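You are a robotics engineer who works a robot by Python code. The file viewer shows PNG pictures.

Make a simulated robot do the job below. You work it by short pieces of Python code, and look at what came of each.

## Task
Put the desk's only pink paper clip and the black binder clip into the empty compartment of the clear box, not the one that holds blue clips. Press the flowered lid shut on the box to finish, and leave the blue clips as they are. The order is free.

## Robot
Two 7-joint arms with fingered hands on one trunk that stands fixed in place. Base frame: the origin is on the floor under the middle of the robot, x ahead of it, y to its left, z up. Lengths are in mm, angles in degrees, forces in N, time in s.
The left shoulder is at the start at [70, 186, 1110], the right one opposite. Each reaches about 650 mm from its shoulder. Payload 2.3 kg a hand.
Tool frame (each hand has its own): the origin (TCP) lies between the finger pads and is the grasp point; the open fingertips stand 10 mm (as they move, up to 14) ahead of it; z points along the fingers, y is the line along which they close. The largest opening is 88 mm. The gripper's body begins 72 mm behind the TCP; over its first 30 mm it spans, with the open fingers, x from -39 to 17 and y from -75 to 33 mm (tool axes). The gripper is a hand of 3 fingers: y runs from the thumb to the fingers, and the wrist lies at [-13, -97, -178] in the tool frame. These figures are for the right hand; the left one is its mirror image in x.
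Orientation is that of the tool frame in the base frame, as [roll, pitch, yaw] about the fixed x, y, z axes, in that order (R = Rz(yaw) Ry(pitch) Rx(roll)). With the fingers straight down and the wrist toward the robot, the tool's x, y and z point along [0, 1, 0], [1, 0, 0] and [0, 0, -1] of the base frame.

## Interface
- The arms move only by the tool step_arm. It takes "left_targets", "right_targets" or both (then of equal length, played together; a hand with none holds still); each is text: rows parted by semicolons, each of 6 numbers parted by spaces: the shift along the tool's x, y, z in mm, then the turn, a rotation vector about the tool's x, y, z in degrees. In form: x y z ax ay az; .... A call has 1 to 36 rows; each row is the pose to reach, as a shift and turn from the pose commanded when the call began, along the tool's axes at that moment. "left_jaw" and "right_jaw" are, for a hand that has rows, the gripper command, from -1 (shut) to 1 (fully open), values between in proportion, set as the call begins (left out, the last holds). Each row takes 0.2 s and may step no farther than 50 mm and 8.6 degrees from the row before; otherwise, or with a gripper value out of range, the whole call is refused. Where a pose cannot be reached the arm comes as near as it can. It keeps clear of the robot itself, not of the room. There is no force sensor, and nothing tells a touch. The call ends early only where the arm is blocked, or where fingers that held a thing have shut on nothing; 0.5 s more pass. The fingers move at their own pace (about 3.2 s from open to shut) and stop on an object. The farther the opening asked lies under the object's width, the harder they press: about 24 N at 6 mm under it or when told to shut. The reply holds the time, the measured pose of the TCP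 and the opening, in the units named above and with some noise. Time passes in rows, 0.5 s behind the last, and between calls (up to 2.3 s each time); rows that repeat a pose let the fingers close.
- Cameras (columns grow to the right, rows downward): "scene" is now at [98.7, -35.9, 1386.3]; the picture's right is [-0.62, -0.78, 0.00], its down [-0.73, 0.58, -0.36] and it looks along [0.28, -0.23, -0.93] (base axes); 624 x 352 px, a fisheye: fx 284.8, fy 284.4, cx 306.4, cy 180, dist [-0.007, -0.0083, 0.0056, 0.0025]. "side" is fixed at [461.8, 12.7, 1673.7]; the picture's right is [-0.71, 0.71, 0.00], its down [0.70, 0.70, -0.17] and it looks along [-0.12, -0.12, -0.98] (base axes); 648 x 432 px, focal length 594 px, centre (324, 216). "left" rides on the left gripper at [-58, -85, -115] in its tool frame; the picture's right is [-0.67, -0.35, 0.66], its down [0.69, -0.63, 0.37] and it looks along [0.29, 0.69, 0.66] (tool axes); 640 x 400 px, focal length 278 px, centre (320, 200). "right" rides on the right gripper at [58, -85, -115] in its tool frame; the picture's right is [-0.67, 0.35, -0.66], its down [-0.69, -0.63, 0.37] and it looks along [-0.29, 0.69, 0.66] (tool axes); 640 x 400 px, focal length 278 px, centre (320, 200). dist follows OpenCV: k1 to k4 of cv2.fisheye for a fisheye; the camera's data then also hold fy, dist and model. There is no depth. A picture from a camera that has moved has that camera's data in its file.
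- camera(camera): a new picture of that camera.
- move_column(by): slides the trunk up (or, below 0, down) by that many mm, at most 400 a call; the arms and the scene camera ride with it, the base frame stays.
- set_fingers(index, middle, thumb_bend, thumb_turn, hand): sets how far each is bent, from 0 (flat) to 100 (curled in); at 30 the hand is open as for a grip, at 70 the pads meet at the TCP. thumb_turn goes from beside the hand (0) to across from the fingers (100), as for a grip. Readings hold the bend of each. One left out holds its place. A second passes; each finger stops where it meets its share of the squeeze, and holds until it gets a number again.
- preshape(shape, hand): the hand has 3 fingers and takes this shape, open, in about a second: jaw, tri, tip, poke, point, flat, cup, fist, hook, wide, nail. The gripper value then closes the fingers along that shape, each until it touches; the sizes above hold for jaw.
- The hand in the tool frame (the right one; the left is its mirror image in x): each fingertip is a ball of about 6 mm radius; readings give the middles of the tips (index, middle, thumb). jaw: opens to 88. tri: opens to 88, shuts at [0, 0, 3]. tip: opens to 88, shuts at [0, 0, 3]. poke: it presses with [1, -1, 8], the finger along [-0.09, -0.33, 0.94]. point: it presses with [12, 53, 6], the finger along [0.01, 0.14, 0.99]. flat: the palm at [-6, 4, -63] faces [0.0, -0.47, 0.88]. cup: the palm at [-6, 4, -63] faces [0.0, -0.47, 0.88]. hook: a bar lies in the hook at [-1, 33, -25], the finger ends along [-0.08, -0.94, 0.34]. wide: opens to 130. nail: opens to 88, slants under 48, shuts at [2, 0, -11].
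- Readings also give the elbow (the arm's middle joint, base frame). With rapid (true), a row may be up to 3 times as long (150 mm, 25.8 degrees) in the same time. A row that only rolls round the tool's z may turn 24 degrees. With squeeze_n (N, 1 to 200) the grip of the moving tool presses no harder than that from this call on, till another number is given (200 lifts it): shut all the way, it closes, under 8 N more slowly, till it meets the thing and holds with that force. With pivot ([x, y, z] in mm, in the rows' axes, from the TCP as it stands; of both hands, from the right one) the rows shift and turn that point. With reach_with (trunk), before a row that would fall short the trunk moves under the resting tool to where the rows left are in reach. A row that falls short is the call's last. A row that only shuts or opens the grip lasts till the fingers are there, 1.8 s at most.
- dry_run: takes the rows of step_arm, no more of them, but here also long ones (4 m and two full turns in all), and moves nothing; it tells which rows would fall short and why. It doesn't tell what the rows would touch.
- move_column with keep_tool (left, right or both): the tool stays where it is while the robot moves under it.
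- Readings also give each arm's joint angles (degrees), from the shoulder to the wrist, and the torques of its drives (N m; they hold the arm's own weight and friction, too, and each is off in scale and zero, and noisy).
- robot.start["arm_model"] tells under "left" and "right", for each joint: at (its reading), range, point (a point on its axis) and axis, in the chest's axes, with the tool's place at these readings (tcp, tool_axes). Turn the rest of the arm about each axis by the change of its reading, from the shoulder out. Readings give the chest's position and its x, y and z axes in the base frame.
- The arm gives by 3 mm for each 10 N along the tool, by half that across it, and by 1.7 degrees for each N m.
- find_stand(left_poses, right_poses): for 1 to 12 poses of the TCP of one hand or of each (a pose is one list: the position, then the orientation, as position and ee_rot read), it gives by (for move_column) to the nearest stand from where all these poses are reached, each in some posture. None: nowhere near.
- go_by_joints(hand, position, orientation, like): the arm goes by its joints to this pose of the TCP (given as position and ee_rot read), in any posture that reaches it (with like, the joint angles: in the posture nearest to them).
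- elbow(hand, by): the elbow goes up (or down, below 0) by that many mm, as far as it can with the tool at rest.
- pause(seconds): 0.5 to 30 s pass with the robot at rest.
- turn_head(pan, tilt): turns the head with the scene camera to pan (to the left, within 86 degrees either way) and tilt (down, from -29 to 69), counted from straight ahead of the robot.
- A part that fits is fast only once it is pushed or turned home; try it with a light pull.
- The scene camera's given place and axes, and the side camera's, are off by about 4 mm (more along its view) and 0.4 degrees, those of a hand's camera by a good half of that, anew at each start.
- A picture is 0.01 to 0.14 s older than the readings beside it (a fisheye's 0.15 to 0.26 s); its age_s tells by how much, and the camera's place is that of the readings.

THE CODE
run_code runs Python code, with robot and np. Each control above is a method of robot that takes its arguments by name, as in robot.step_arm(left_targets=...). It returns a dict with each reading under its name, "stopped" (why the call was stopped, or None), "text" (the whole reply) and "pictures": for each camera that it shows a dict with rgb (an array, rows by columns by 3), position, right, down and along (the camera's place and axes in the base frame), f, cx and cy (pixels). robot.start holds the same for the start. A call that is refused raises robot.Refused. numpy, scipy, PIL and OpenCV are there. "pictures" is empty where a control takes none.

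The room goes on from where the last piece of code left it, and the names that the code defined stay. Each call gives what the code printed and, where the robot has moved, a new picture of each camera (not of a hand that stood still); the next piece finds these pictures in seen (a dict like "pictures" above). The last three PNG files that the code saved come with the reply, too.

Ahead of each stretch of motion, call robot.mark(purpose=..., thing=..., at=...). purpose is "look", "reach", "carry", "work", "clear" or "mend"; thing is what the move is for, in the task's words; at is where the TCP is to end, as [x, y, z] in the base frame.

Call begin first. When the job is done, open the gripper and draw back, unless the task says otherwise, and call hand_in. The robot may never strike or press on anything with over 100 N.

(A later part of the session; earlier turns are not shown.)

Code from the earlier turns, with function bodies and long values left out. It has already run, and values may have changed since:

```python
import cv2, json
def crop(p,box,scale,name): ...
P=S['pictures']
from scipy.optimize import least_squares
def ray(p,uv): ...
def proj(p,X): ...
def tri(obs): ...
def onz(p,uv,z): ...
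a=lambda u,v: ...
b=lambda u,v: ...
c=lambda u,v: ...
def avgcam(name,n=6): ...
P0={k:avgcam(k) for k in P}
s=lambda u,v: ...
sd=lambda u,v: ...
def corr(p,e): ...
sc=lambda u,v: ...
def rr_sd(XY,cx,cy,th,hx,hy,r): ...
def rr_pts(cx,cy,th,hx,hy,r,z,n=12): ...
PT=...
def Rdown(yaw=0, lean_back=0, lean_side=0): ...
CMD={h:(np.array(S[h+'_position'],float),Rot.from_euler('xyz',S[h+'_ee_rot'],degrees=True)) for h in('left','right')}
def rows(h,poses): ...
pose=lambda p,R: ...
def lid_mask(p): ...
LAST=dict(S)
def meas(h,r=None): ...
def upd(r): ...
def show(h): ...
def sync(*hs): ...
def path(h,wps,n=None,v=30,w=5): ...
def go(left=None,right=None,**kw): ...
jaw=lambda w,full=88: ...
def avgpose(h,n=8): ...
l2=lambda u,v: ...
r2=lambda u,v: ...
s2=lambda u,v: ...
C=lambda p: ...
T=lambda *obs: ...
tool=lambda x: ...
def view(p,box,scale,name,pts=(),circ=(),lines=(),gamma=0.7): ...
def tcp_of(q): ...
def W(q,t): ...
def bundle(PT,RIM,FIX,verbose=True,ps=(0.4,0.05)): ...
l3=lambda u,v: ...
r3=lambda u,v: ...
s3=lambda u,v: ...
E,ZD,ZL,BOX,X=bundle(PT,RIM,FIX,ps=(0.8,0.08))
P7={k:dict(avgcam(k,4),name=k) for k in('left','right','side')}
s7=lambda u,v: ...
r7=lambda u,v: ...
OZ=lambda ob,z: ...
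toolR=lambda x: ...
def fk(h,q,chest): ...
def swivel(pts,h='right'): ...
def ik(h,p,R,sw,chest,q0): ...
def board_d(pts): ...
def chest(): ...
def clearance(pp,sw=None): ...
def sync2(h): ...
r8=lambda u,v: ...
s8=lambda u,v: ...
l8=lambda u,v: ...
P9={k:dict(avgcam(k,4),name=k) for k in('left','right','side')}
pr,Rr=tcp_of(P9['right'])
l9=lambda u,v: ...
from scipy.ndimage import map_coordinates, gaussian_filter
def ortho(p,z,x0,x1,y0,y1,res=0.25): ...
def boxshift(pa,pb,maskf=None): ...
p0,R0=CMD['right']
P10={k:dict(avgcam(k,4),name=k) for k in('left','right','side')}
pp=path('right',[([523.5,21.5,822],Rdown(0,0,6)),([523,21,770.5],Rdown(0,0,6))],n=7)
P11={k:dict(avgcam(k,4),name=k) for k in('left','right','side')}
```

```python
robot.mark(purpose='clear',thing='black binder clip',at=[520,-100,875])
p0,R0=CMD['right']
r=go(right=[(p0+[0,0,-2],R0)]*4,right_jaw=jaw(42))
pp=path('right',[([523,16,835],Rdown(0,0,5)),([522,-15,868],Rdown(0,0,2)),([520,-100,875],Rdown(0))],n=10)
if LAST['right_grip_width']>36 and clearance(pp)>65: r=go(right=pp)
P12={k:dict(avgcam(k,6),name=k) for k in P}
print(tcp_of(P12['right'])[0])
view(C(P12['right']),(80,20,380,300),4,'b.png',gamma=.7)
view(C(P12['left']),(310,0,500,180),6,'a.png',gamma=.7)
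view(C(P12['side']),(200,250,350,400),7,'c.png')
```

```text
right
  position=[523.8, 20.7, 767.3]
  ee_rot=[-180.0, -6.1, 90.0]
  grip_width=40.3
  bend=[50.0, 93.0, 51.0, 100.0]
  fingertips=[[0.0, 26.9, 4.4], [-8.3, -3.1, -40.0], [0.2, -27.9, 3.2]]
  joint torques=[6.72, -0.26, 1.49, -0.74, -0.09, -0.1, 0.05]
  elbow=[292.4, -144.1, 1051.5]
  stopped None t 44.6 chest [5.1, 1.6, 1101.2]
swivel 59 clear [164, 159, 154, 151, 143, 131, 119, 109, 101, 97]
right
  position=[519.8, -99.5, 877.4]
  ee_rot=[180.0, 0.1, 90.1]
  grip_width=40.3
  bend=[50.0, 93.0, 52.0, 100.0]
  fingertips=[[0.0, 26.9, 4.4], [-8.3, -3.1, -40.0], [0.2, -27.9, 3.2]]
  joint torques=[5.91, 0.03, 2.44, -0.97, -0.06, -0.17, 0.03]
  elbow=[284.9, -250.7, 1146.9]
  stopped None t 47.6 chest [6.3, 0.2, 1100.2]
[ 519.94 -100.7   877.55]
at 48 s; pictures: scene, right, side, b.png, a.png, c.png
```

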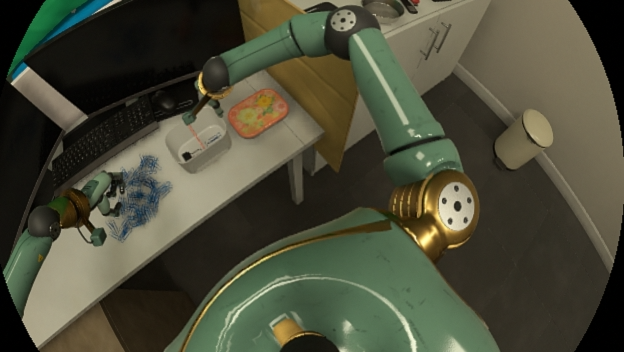

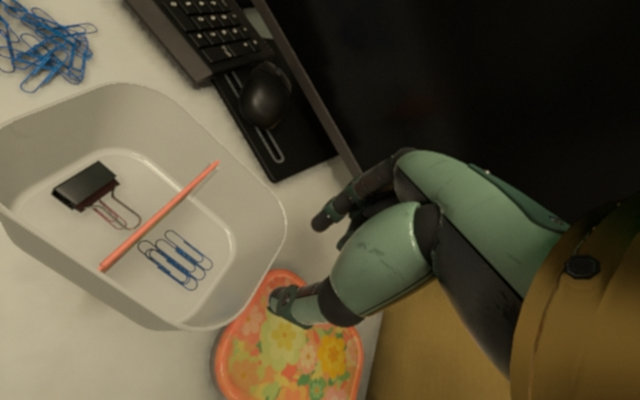

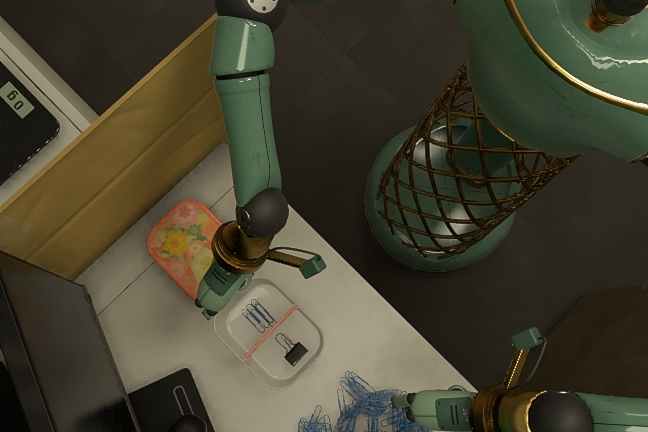

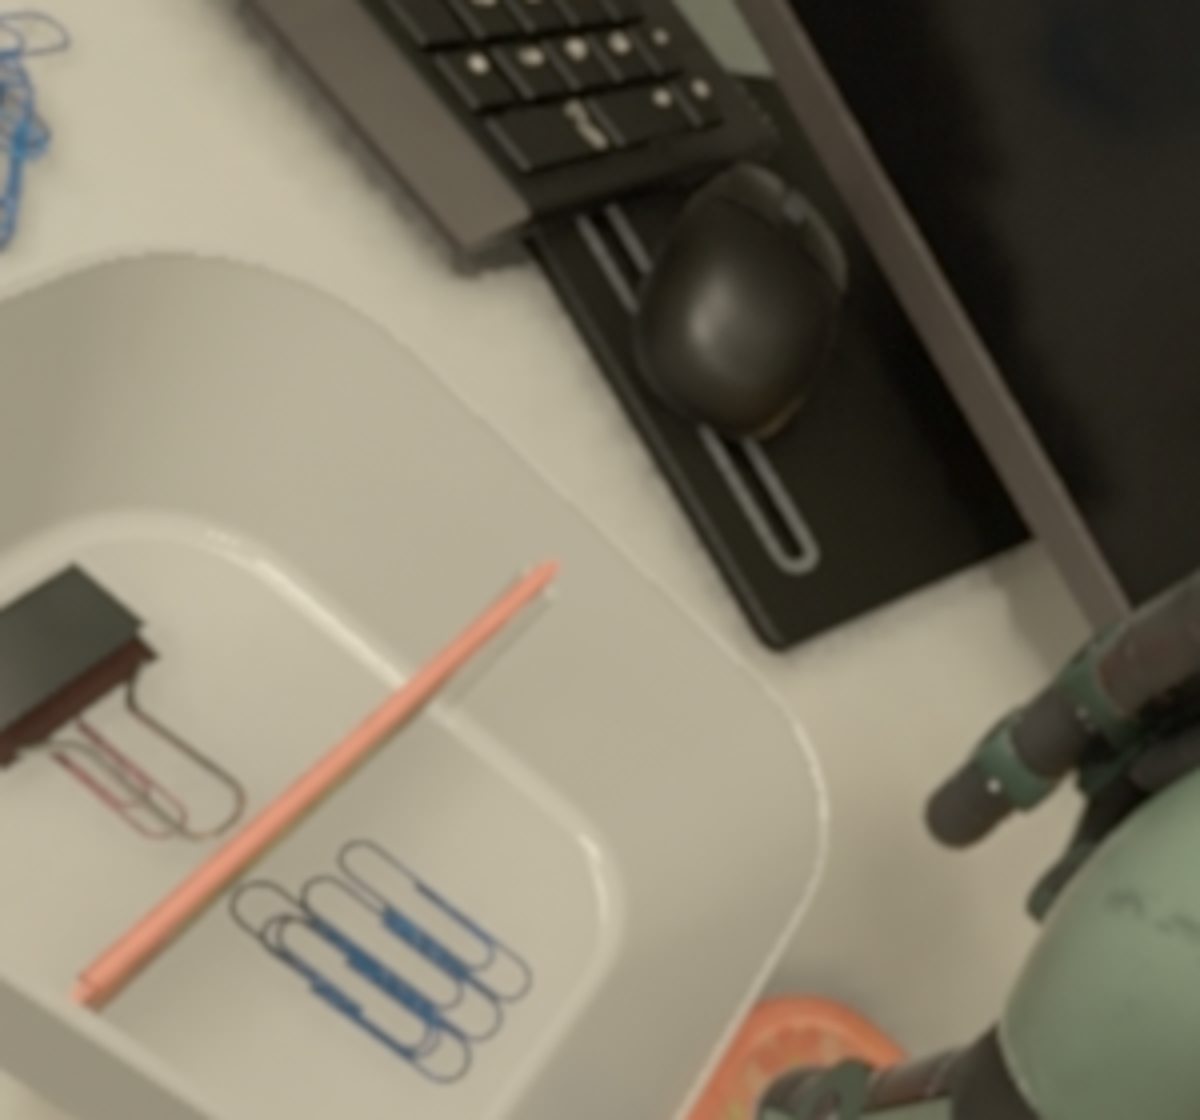

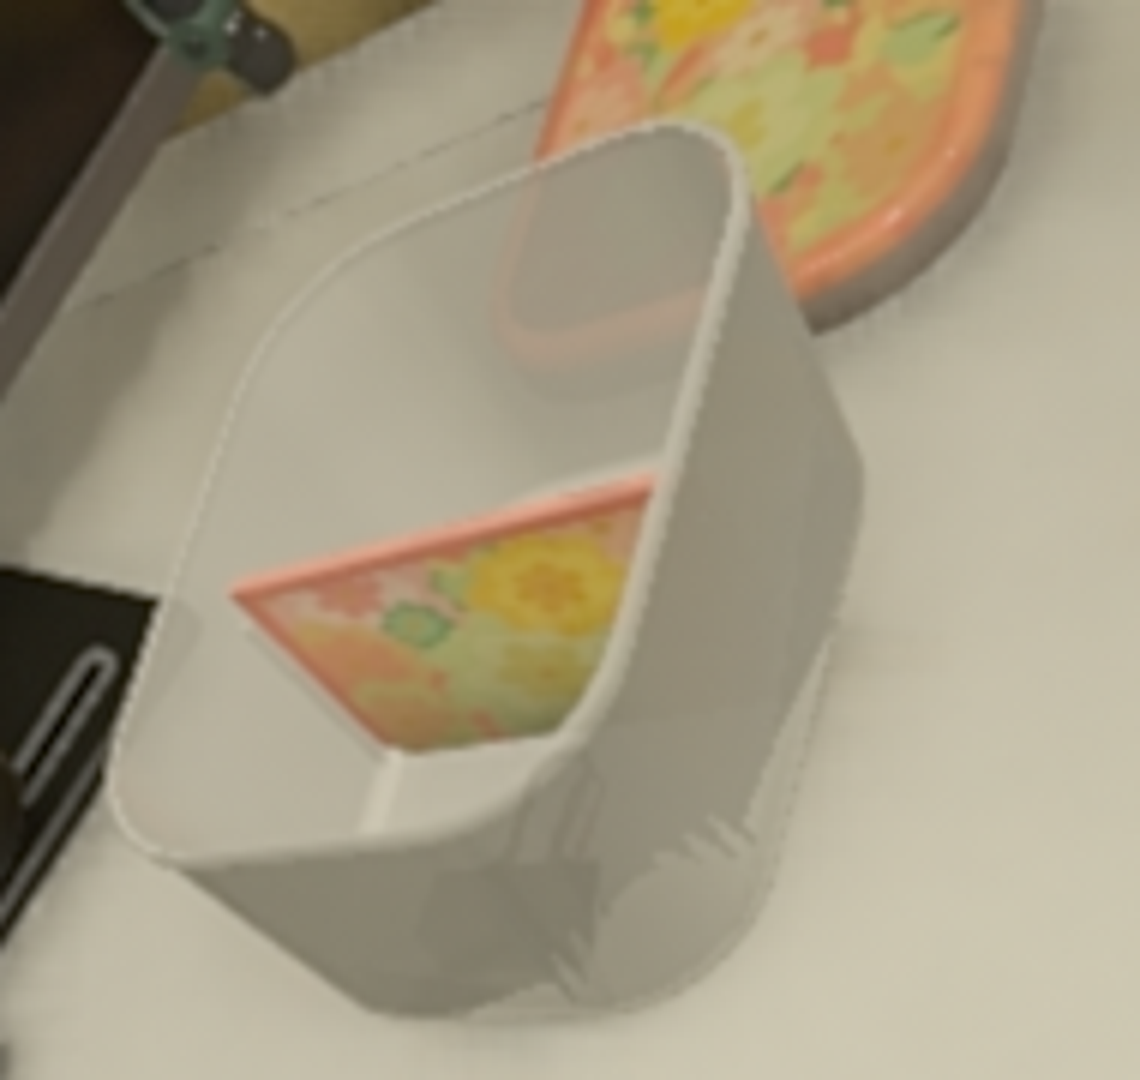

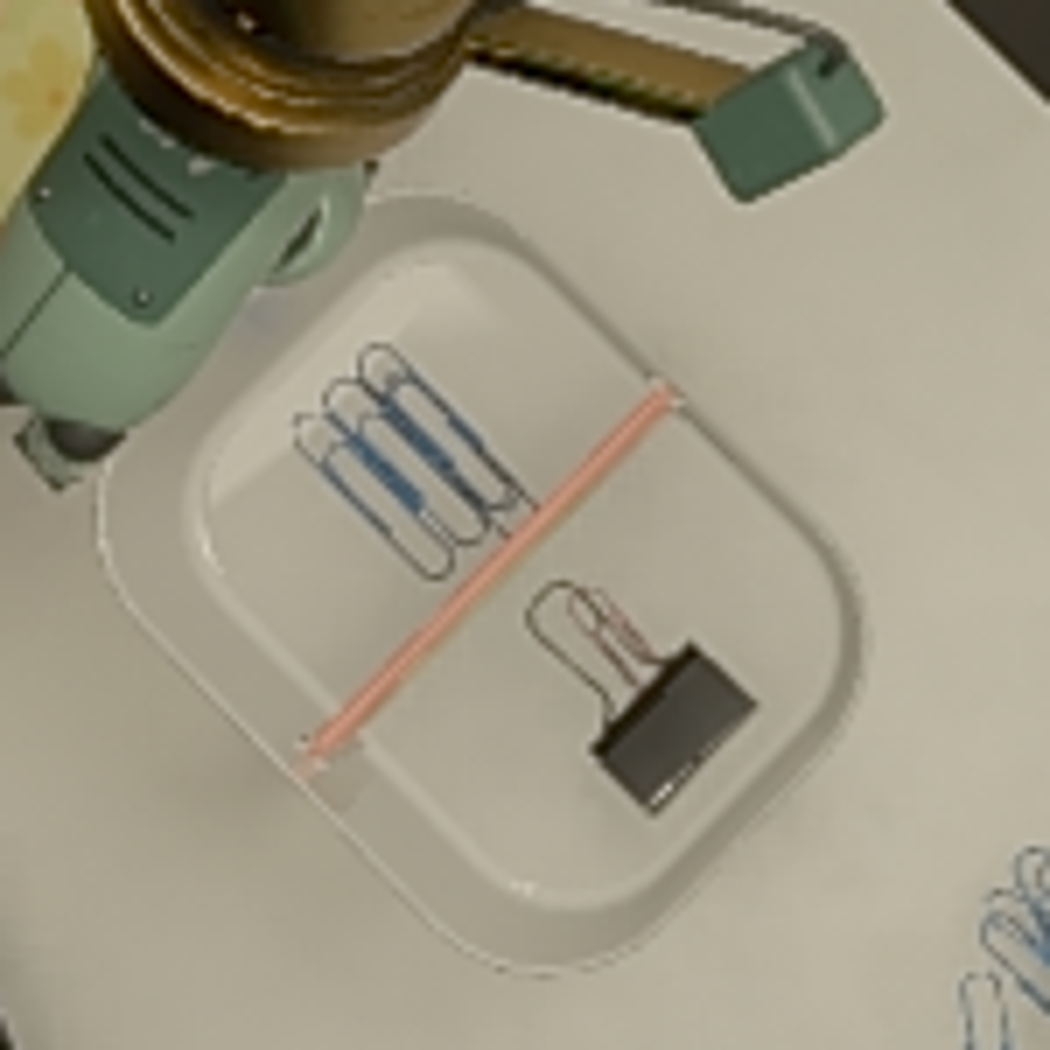

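```python
s12=lambda u,v:(P12['side'],np.array([200+u/7,250+v/7])); l12=lambda u,v:(P12['left'],np.array([310+u/6,v/6])); r12=lambda u,v:(P12['right'],np.array([80+u/4,20+v/4]))
RIM2=[s12(*u) for u in[(97,510),(108,575),(160,640),(250,735),(350,838),(440,928),(490,965),(545,977),(600,966),(660,922),(760,825),(835,742),(868,670),(858,590),(810,525),(720,433),(600,305),(520,228),(470,197),(410,187)]]
RIM2+=[l12(*u) for u in[(108,780),(130,690),(180,550),(235,400),(285,310),(360,245),(500,178),(620,128),(680,119),(730,145),(750,195),(730,310),(680,480),(632,650),(590,740),(520,810),(440,840),(300,858),(190,870),(135,845)]]
RIM2+=[r12(*u) for u in[(10,296),(90,263),(180,252),(280,271),(370,320),(500,435),(650,575),(770,690),(818,765),(829,825),(808,900),(760,990),(690,1095)]]
for zz in(825,827,829):
    for nm in('side','left','right'):
        XY=np.array([OZ(o,zz)[:2] for o in RIM2 if o[0]['name']==nm])
        if nm=='right': o=least_squares(lambda x:rr_sd(XY,*x,54,73.3,31),[521,-29,0])
        else: o=least_squares(lambda x:rr_sd(XY,*x),[521,-29,0,54,73,31])
        print(zz,nm,o.x,o.fun.std().round(2))
def lid_fit(p0,z,near,fixed=None):
    p=C(p0); m=lid_mask(p); m=cv2.morphologyEx(m,cv2.MORPH_CLOSE,np.ones((5,5),np.uint8))
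    cs=np.concatenate([c_[:,0] for c_ in cv2.findContours(m,cv2.RETR_EXTERNAL,cv2.CHAIN_APPROX_NONE)[0] if len(c_)>150])
    XY=np.array([onz(p,(q+.5)/4,z)[:2] for q in cs[::4]])
    x=np.r_[near,57.4,77,36]
    for tol in(6,2.5,1.2):
        k=np.abs(rr_sd(XY,*x))<tol
        if fixed: o=least_squares(lambda y:rr_sd(XY[k],*y,*fixed),x[:3],loss='cauchy',f_scale=.6); x=np.r_[o.x,fixed]
        else: o=least_squares(lambda y:rr_sd(XY[k],*y),x,loss='cauchy',f_scale=.6); x=o.x
    return x,int(k.sum()),o.fun.std().round(2)
print(lid_fit(P11['side'],760,[517,-200,0]),lid_fit(P0['right'],760,[517,-200,0]))
q0=np.array(LAST['right_joint angles'])
for zc in(1100,1150,1180):
  for sw in(20,30,40,59):
    out=[]
    for p_ in([520,-100,876],[517,-196,850],[517,-196,750],[521,-25,820]):
        q,pts,e=ik('right',np.array(p_),Rdown(0),sw,np.array([6,1,zc]),q0); out.append(f"d={board_d(pts):.0f} ez={pts[3][2]:.0f} q4..7={q[3:].round(0)} e={e:.0f}")
    print(zc,sw,' | '.join(out))
```

```text
825 side [521.55 -28.71  -0.21  54.02  73.69  30.17] 0.28
825 left [522.83 -32.05   0.88  57.18  75.93  34.67] 0.97
825 right [524.4  -30.63   1.41] 0.75
827 side [521.4  -28.61  -0.21  53.89  73.51  30.1 ] 0.28
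827 left [520.94 -30.     0.88  56.61  75.18  34.32] 0.96
827 right [522.44 -30.67   1.15] 0.42
829 side [521.26 -28.51  -0.21  53.77  73.34  30.03] 0.28
829 left [519.05 -27.96   0.88  56.05  74.42  33.98] 0.96
829 right [520.49 -30.7    0.95] 0.45
(array([ 517.3 , -198.95,   -0.38,   57.49,   77.  ,   36.02]), 257, np.float64(0.2)) (array([ 517.93, -198.8 ,   -0.14,   58.46,   77.05,   36.84]), 231, np.float64(0.26))
1100 20 d=169 ez=1195 q4..7=[ 83.  89.  21. -94.] e=0 | d=88 ez=1182 q4..7=[ 85.  69.  11. -87.] e=0 | d=76 ez=1098 q4..7=[ 69.  34.  12. -55.] e=0 | d=186 ez=1137 q4..7=[ 66.  90.  26. -89.] e=0
1100 30 d=154 ez=1185 q4..7=[ 83.  82.  28. -95.] e=0 | d=80 ez=1173 q4..7=[ 85.  71.  18. -97.] e=0 | d=60 ez=1091 q4..7=[ 69.  45.  16. -74.] e=0 | d=172 ez=1130 q4..7=[ 66.  83.  31. -90.] e=0
1100 40 d=136 ez=1173 q4..7=[ 83.  77.  35. -97.] e=0 | d=69 ez=1160 q4..7=[  85.   70.   25. -103.] e=0 | d=45 ez=1082 q4..7=[ 69.  49.  20. -87.] e=0 | d=157 ez=1120 q4..7=[ 66.  76.  37. -91.] e=0
1100 59 d=96 ez=1141 q4..7=[  83.   68.   47. -103.] e=0 | d=45 ez=1128 q4..7=[  85.   65.   37. -113.] e=0 | d=27 ez=1058 q4..7=[  69.   50.   28. -105.] e=0 | d=130 ez=1096 q4..7=[ 66.  64.  47. -97.] e=0
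1150 20 d=175 ez=1209 q4..7=[ 78.  73.  20. -79.] e=0 | d=90 ez=1193 q4..7=[ 79.  47.  12. -66.] e=0 | d=84 ez=1096 q4..7=[  54. -149.   -9.  128.] e=0 | d=196 ez=1142 q4..7=[ 56.  87.  24. -86.] e=0
1150 30 d=163 ez=1200 q4..7=[ 78.  70.  26. -84.] e=0 | d=83 ez=1185 q4..7=[ 79.  55.  17. -82.] e=0 | d=72 ez=1091 q4..7=[ 54.  43.  12. -73.] e=0 | d=184 ez=1137 q4..7=[ 56.  79.  28. -87.] e=0
1150 40 d=148 ez=1188 q4..7=[ 78.  67.  32. -89.] e=0 | d=74 ez=1173 q4..7=[ 79.  58.  23. -93.] e=0 | d=62 ez=1085 q4..7=[ 54.  47.  15. -87.] e=0 | d=172 ez=1129 q4..7=[ 56.  72.  33. -90.] e=0
1150 59 d=115 ez=1159 q4..7=[ 78.  60.  43. -98.] e=0 | d=56 ez=1145 q4..7=[  79.   56.   33. -108.] e=0 | d=48 ez=1068 q4..7=[  54.   48.   22. -106.] e=0 | d=148 ez=1110 q4..7=[ 56.  60.  42. -96.] e=0
1180 20 d=177 ez=1214 q4..7=[ 74.  66.  19. -73.] e=0 | d=91 ez=1197 q4..7=[ 73.  38.  12. -58.] e=0 | d=92 ez=1088 q4..7=[  39. -132.   -5.  110.] e=0 | d=202 ez=1141 q4..7=[ 47.  89.  22. -89.] e=0
1180 30 d=167 ez=1206 q4..7=[ 74.  65.  25. -80.] e=0 | d=85 ez=1189 q4..7=[ 73.  48.  16. -76.] e=0 | d=85 ez=1085 q4..7=[ 39.  58.   8. -89.] e=0 | d=192 ez=1136 q4..7=[ 47.  81.  27. -90.] e=0
1180 40 d=154 ez=1196 q4..7=[ 74.  62.  31. -86.] e=0 | d=78 ez=1179 q4..7=[ 73.  52.  21. -89.] e=0 | d=78 ez=1081 q4..7=[  39.   60.   11. -101.] e=0 | d=181 ez=1130 q4..7=[ 47.  73.  31. -92.] e=0
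1180 59 d=125 ez=1169 q4..7=[ 74.  56.  41. -96.] e=0 | d=61 ez=1153 q4..7=[  73.   52.   30. -106.] e=0 | d=70 ez=1070 q4..7=[  39.   56.   16. -116.] e=0 | d=162 ez=1115 q4..7=[ 47.  60.  38. -97.] e=0
at 48 s; pictures: none, as the robot has not moved
```

```python
robot.mark(purpose='reach',thing='flowered lid',at=[517,-197,752])
r=upd(robot.move_column(by=75,keep_tool='both')); print(r['stopped'],LAST['chest position'],LAST['left_position'],LAST['right_position'])
r=upd(robot.elbow(hand='right',by=25)); print(r['stopped'],LAST['right_elbow'])
r=upd(robot.preshape(shape='wide',hand='right')); show('right')
sync2('right'); sync2('left')
pp=path('right',[([518,-180,850],Rdown(0)),([517,-197,775],Rdown(0))],n=9)
full=pp+[(np.array([517,-197,748.]),Rdown(0))]
d=robot.dry_run(right_targets=rows('right',full))['text']; print(d)
if clearance(full)>62 and d.startswith('every'): r=go(right=pp,right_jaw=1)
P13={k:dict(avgcam(k,4),name=k) for k in P}
print(tcp_of(P13['right'])[0])
view(C(P13['right']),(180,130,520,400),4,'b.png',gamma=.7)
view(C(P13['side']),(120,170,280,330),7,'c.png')
```

```text
None [6.7, 1.2, 1176.1] [437.2, 169.2, 910.6] [520.9, -98.8, 876.7]
None [301.3, -219.5, 1193.1]
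right
  position=[522.4, -99.2, 876.2]
  ee_rot=[180.0, 0.1, 90.2]
  grip_width=128.1
  bend=[14.0, 17.0, 0.0, 100.0]
  fingertips=[[5.0, 69.1, -11.4], [-8.5, 68.5, -10.6], [-1.8, -70.1, -12.0]]
  joint torques=[6.53, 0.98, 1.78, -1.04, -0.1, -0.03, 0.07]
  elbow=[297.5, -217.5, 1192.8]
  stopped None t 51.0 chest [6.5, 0.6, 1175.6]
every row is in reach
right fingertips at the last pose, as now bent (base frame): [[586.0, -192.0, 759.0], [586.0, -206.0, 758.0], [447.0, -198.0, 759.0]]
swivel 43 clear [143, 129, 112, 95, 84, 73, 66, 64, 64, 73]
right
  position=[518.3, -196.4, 773.6]
  ee_rot=[180.0, 0.0, 90.2]
  grip_width=129.5
  bend=[13.0, 15.0, 0.0, 100.0]
  fingertips=[[4.4, 70.2, -12.3], [-8.8, 70.9, -10.9], [-0.3, -71.3, -12.4]]
  joint torques=[6.48, 1.13, 1.34, -0.85, 0.0, 0.04, 0.07]
  elbow=[283.0, -253.1, 1113.7]
  stopped None t 54.0 chest [5.8, 1.3, 1175.2]
[ 516.6  -197.27  775.16]
at 54 s; pictures: scene, right, side, b.png, c.png
```

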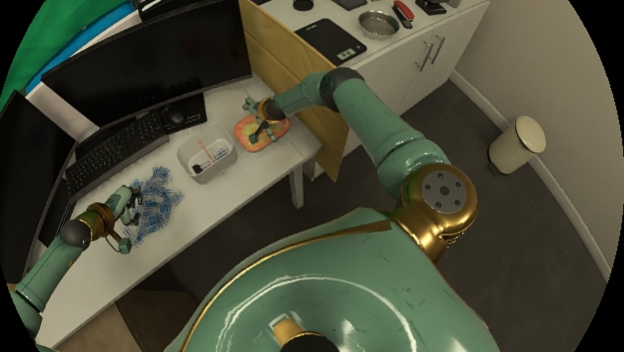

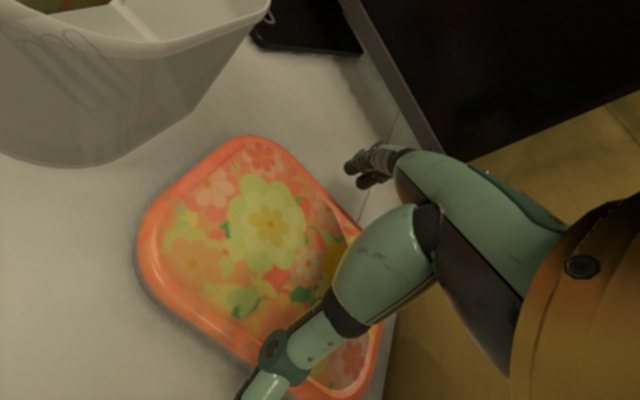

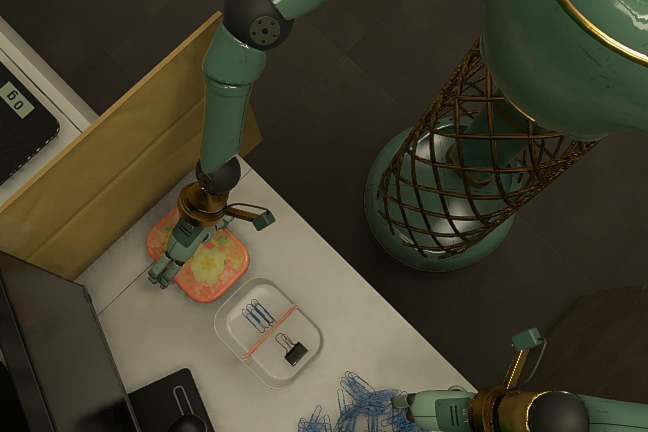

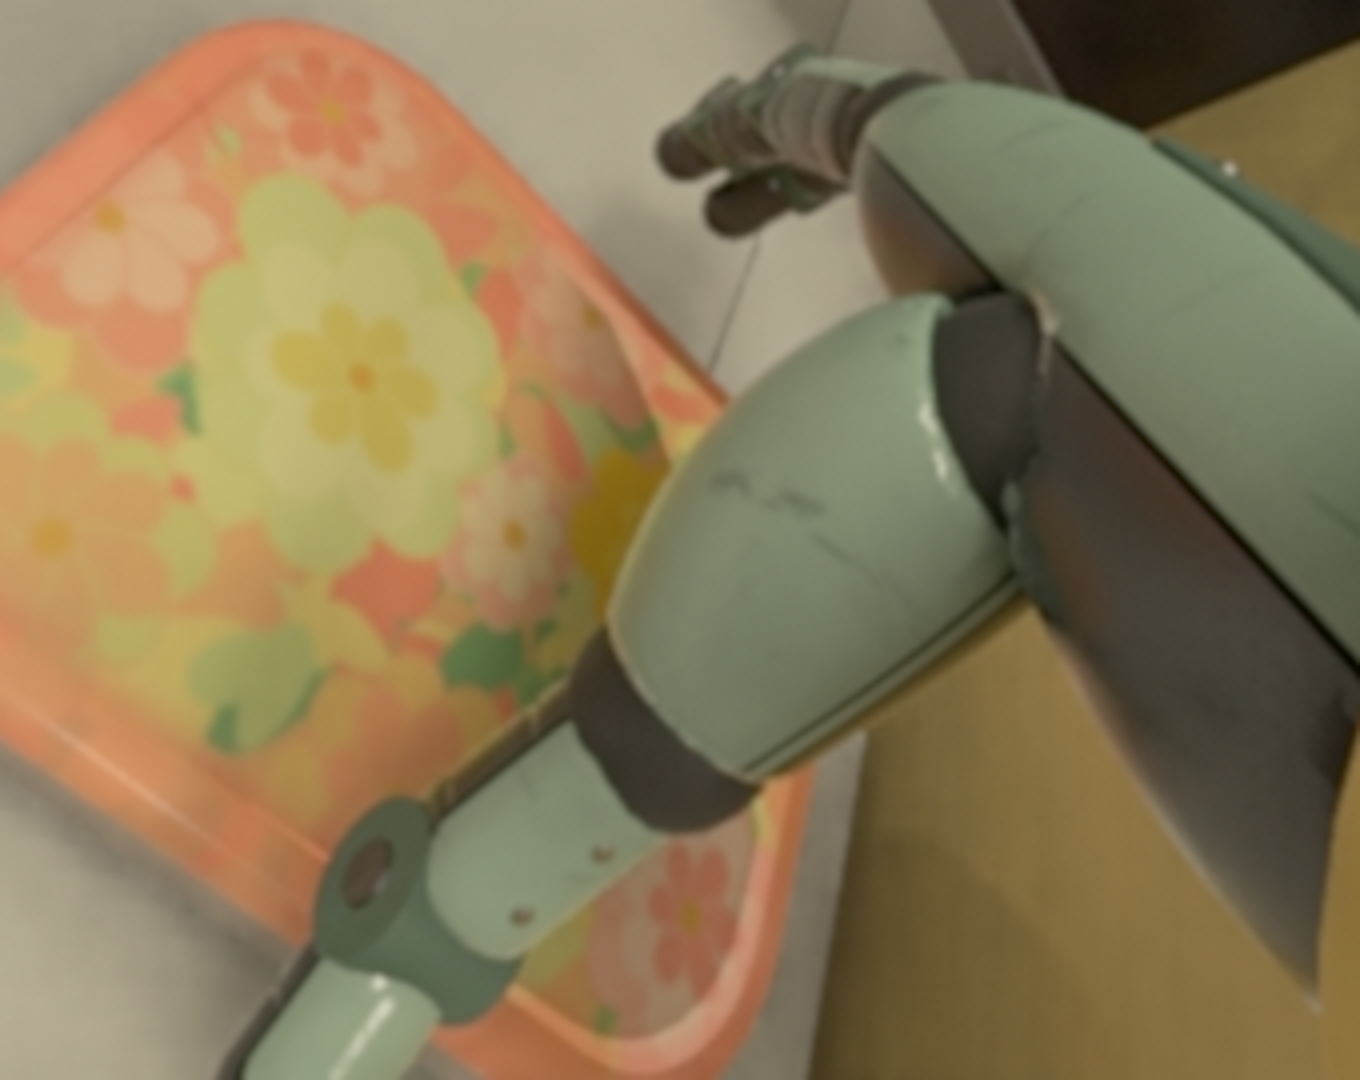

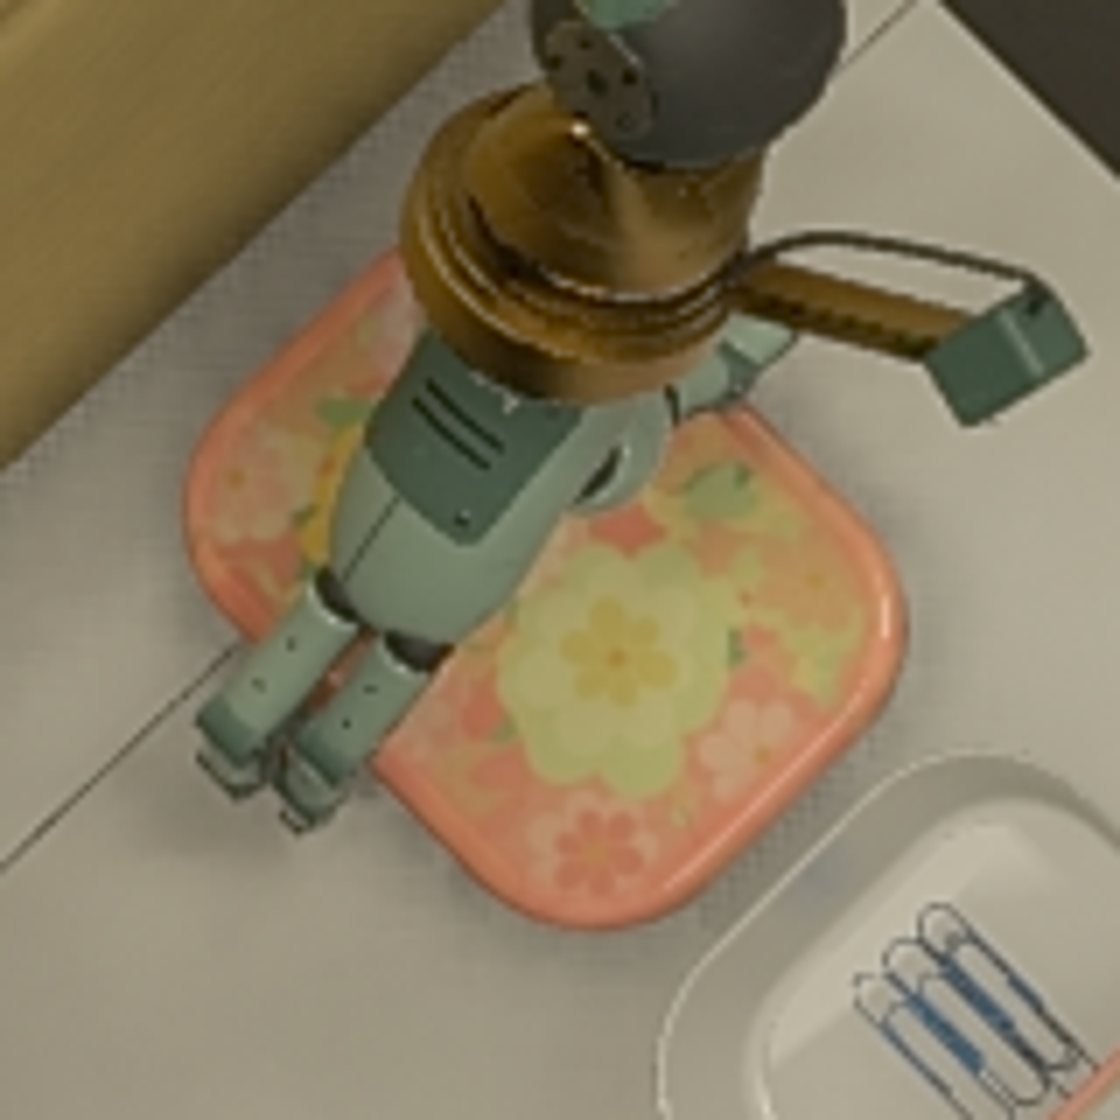

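```python
r13=lambda u,v:(P13['right'],np.array([180+u/4,130+v/4]))
LF={'green':(362,377),'white':(514,535),'f1':(333,111),'f5':(51,538),'f2':(594,320),'f4':(690,915)}
for k,u in LF.items(): print(k,T(r13(*u),*PT[k][2])[0],X[k])
print(lid_fit(P13['right'],760,[517,-200,0]))
pp=path('right',[([517,-197.5,752],Rdown(-0.3))],n=4)
if clearance(pp)>55:
    r=go(right=pp)
    if not r['stopped']: r=go(right=[CMD['right']],right_jaw=-1,squeeze_n=16)
P14={k:dict(avgcam(k,4),name=k) for k in P}
print(tcp_of(P14['right'])[0])
view(C(P14['right']),(140,70,480,400),4,'b.png',gamma=.7)
view(C(P14['side']),(120,170,280,330),7,'c.png')
view(C(P14['left']),(370,0,520,100),7,'a.png')
```

```text
green [ 518.79 -171.11  766.09] [ 519.36 -171.23  764.76]
white [ 516.43 -203.75  765.68] [ 516.88 -203.59  764.72]
f1 [ 551.28 -144.39  765.31] [ 551.43 -144.13  764.7 ]
f5 [ 477.49 -153.41  765.56] [ 477.85 -153.12  764.76]
f2 [ 559.26 -199.26  765.69] [ 559.57 -198.93  764.65]
f4 [ 489.51 -254.56  767.12] [ 490.14 -255.29  764.74]
(array([ 520.94, -202.99,   -0.17,   59.97,   79.42,   36.46]), 522, np.float64(0.25))
swivel 39 clear [68, 70, 72, 74]
right
  position=[516.1, -197.5, 751.8]
  ee_rot=[179.6, 0.0, 89.7]
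  grip_width=129.5
  bend=[13.0, 15.0, 0.0, 100.0]
  fingertips=[[4.4, 70.2, -12.3], [-8.8, 70.9, -10.9], [-0.3, -71.3, -12.4]]
  joint torques=[5.97, 0.43, 0.85, -1.22, 0.15, -0.09, 0.0]
  elbow=[276.0, -243.1, 1090.3]
  stopped None t 55.9 chest [5.7, 1.3, 1175.2]
right
  position=[516.5, -196.5, 753.3]
  ee_rot=[179.7, -0.1, 89.6]
  grip_width=116.1
  bend=[21.0, 22.0, 0.0, 100.0]
  fingertips=[[3.9, 62.2, -5.4], [-9.6, 62.0, -5.5], [1.2, -62.7, -6.3]]
  joint torques=[4.61, 0.23, 0.69, -0.47, 0.1, -0.05, 0.0]
  elbow=[274.1, -241.4, 1091.4]
  stopped None t 57.4 chest [5.7, 0.3, 1175.8]
[ 515.28 -197.84  753.96]
at 57 s; pictures: scene, right, side, b.png, c.png, a.png
```

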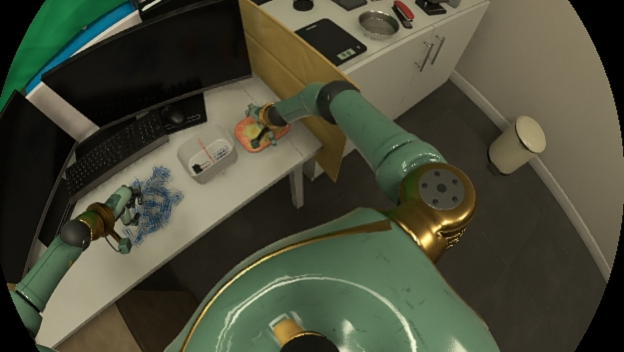

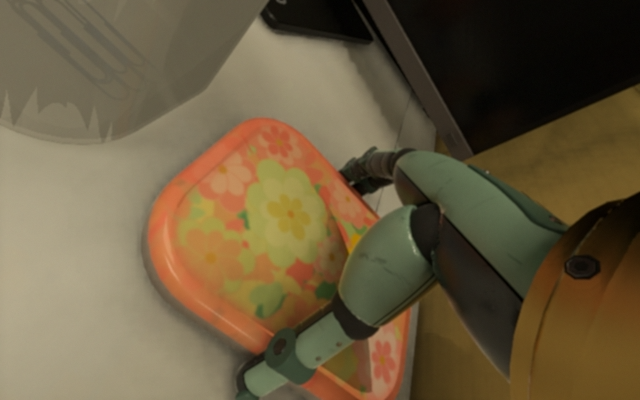

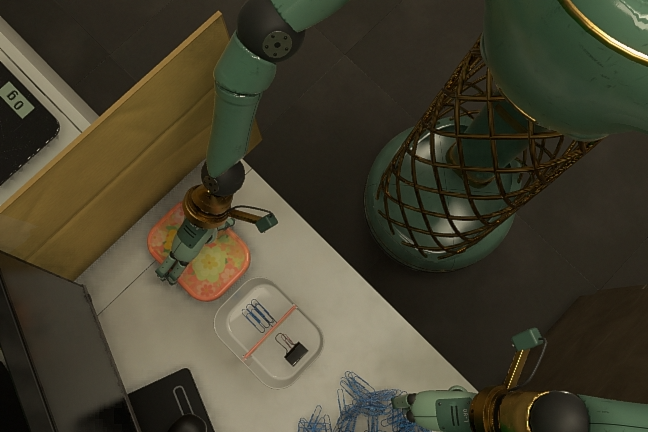

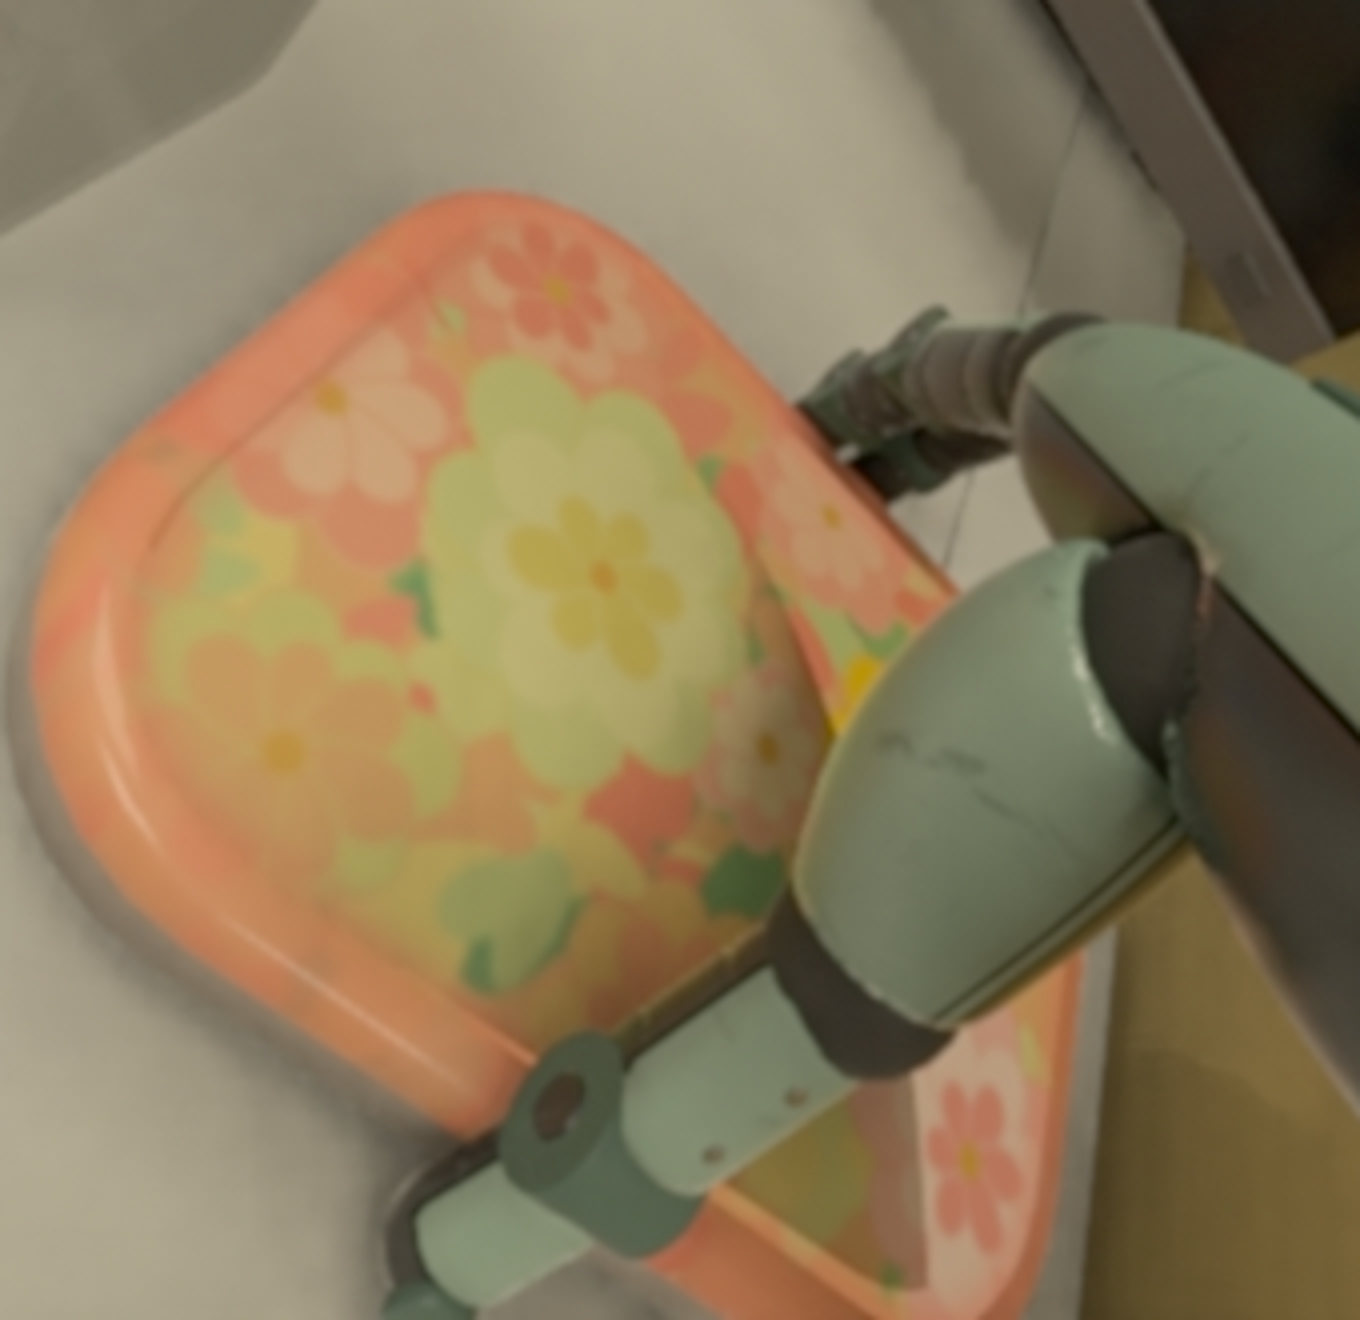

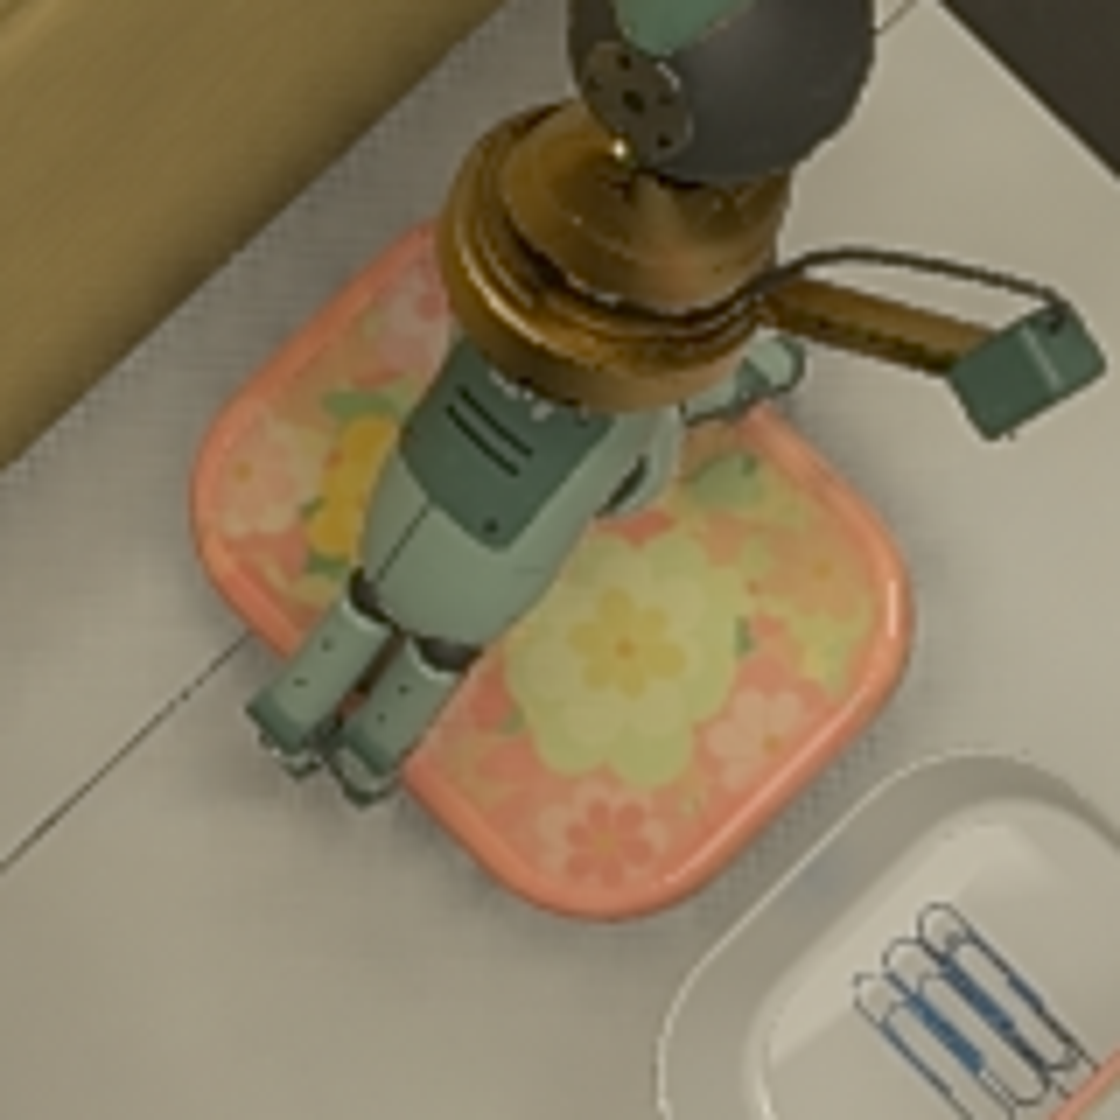

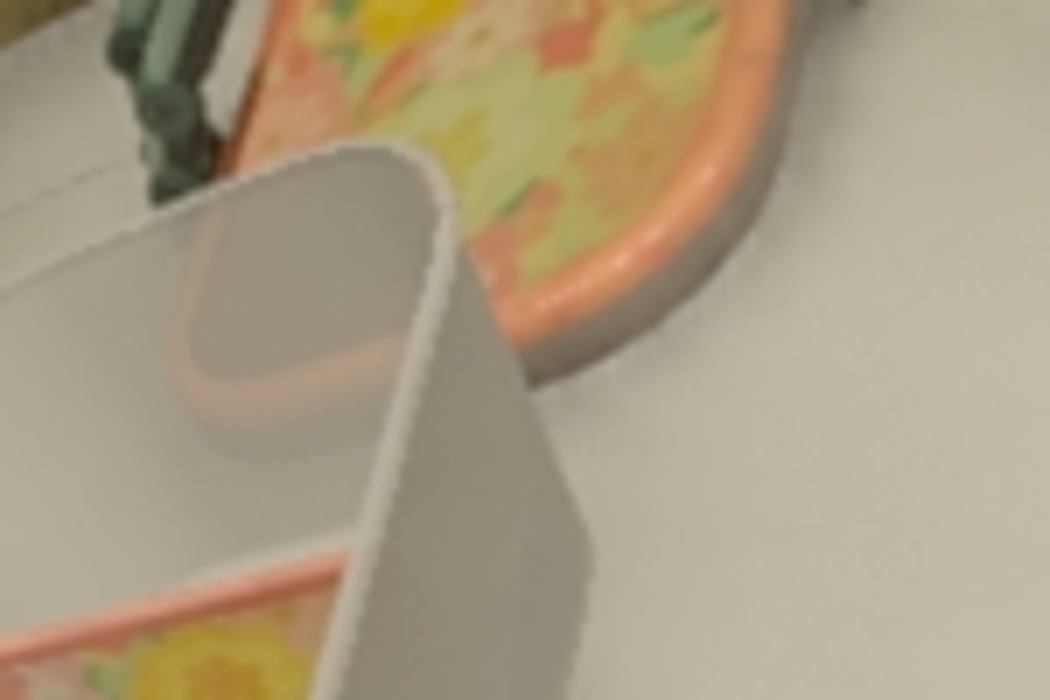

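```python
robot.mark(purpose='carry',thing='flowered lid',at=[522,-28,830])
p0,R0=CMD['right']
r=go(right=[(p0+[0,0,d],R0) for d in(4,11,20,30)])
P15={k:dict(avgcam(k,4),name=k) for k in P}
print(tcp_of(P15['right'])[0])
view(C(P15['right']),(140,70,480,400),4,'b.png',gamma=.7)
view(C(P15['left']),(370,0,520,100),7,'a.png')
```

```text
right
  position=[516.2, -197.4, 781.6]
  ee_rot=[179.6, 0.0, 89.7]
  grip_width=114.3
  bend=[22.0, 22.0, 0.0, 100.0]
  fingertips=[[3.9, 62.2, -5.4], [-8.7, 62.1, -4.4], [1.5, -62.3, -5.6]]
  joint torques=[5.93, 0.29, 1.24, -1.11, 0.09, -0.06, 0.0]
  elbow=[279.7, -258.3, 1118.5]
  stopped None t 59.3 chest [7.0, 1.3, 1174.9]
[ 513.78 -198.42  782.48]
at 59 s; pictures: scene, right, side, b.png, a.png
```

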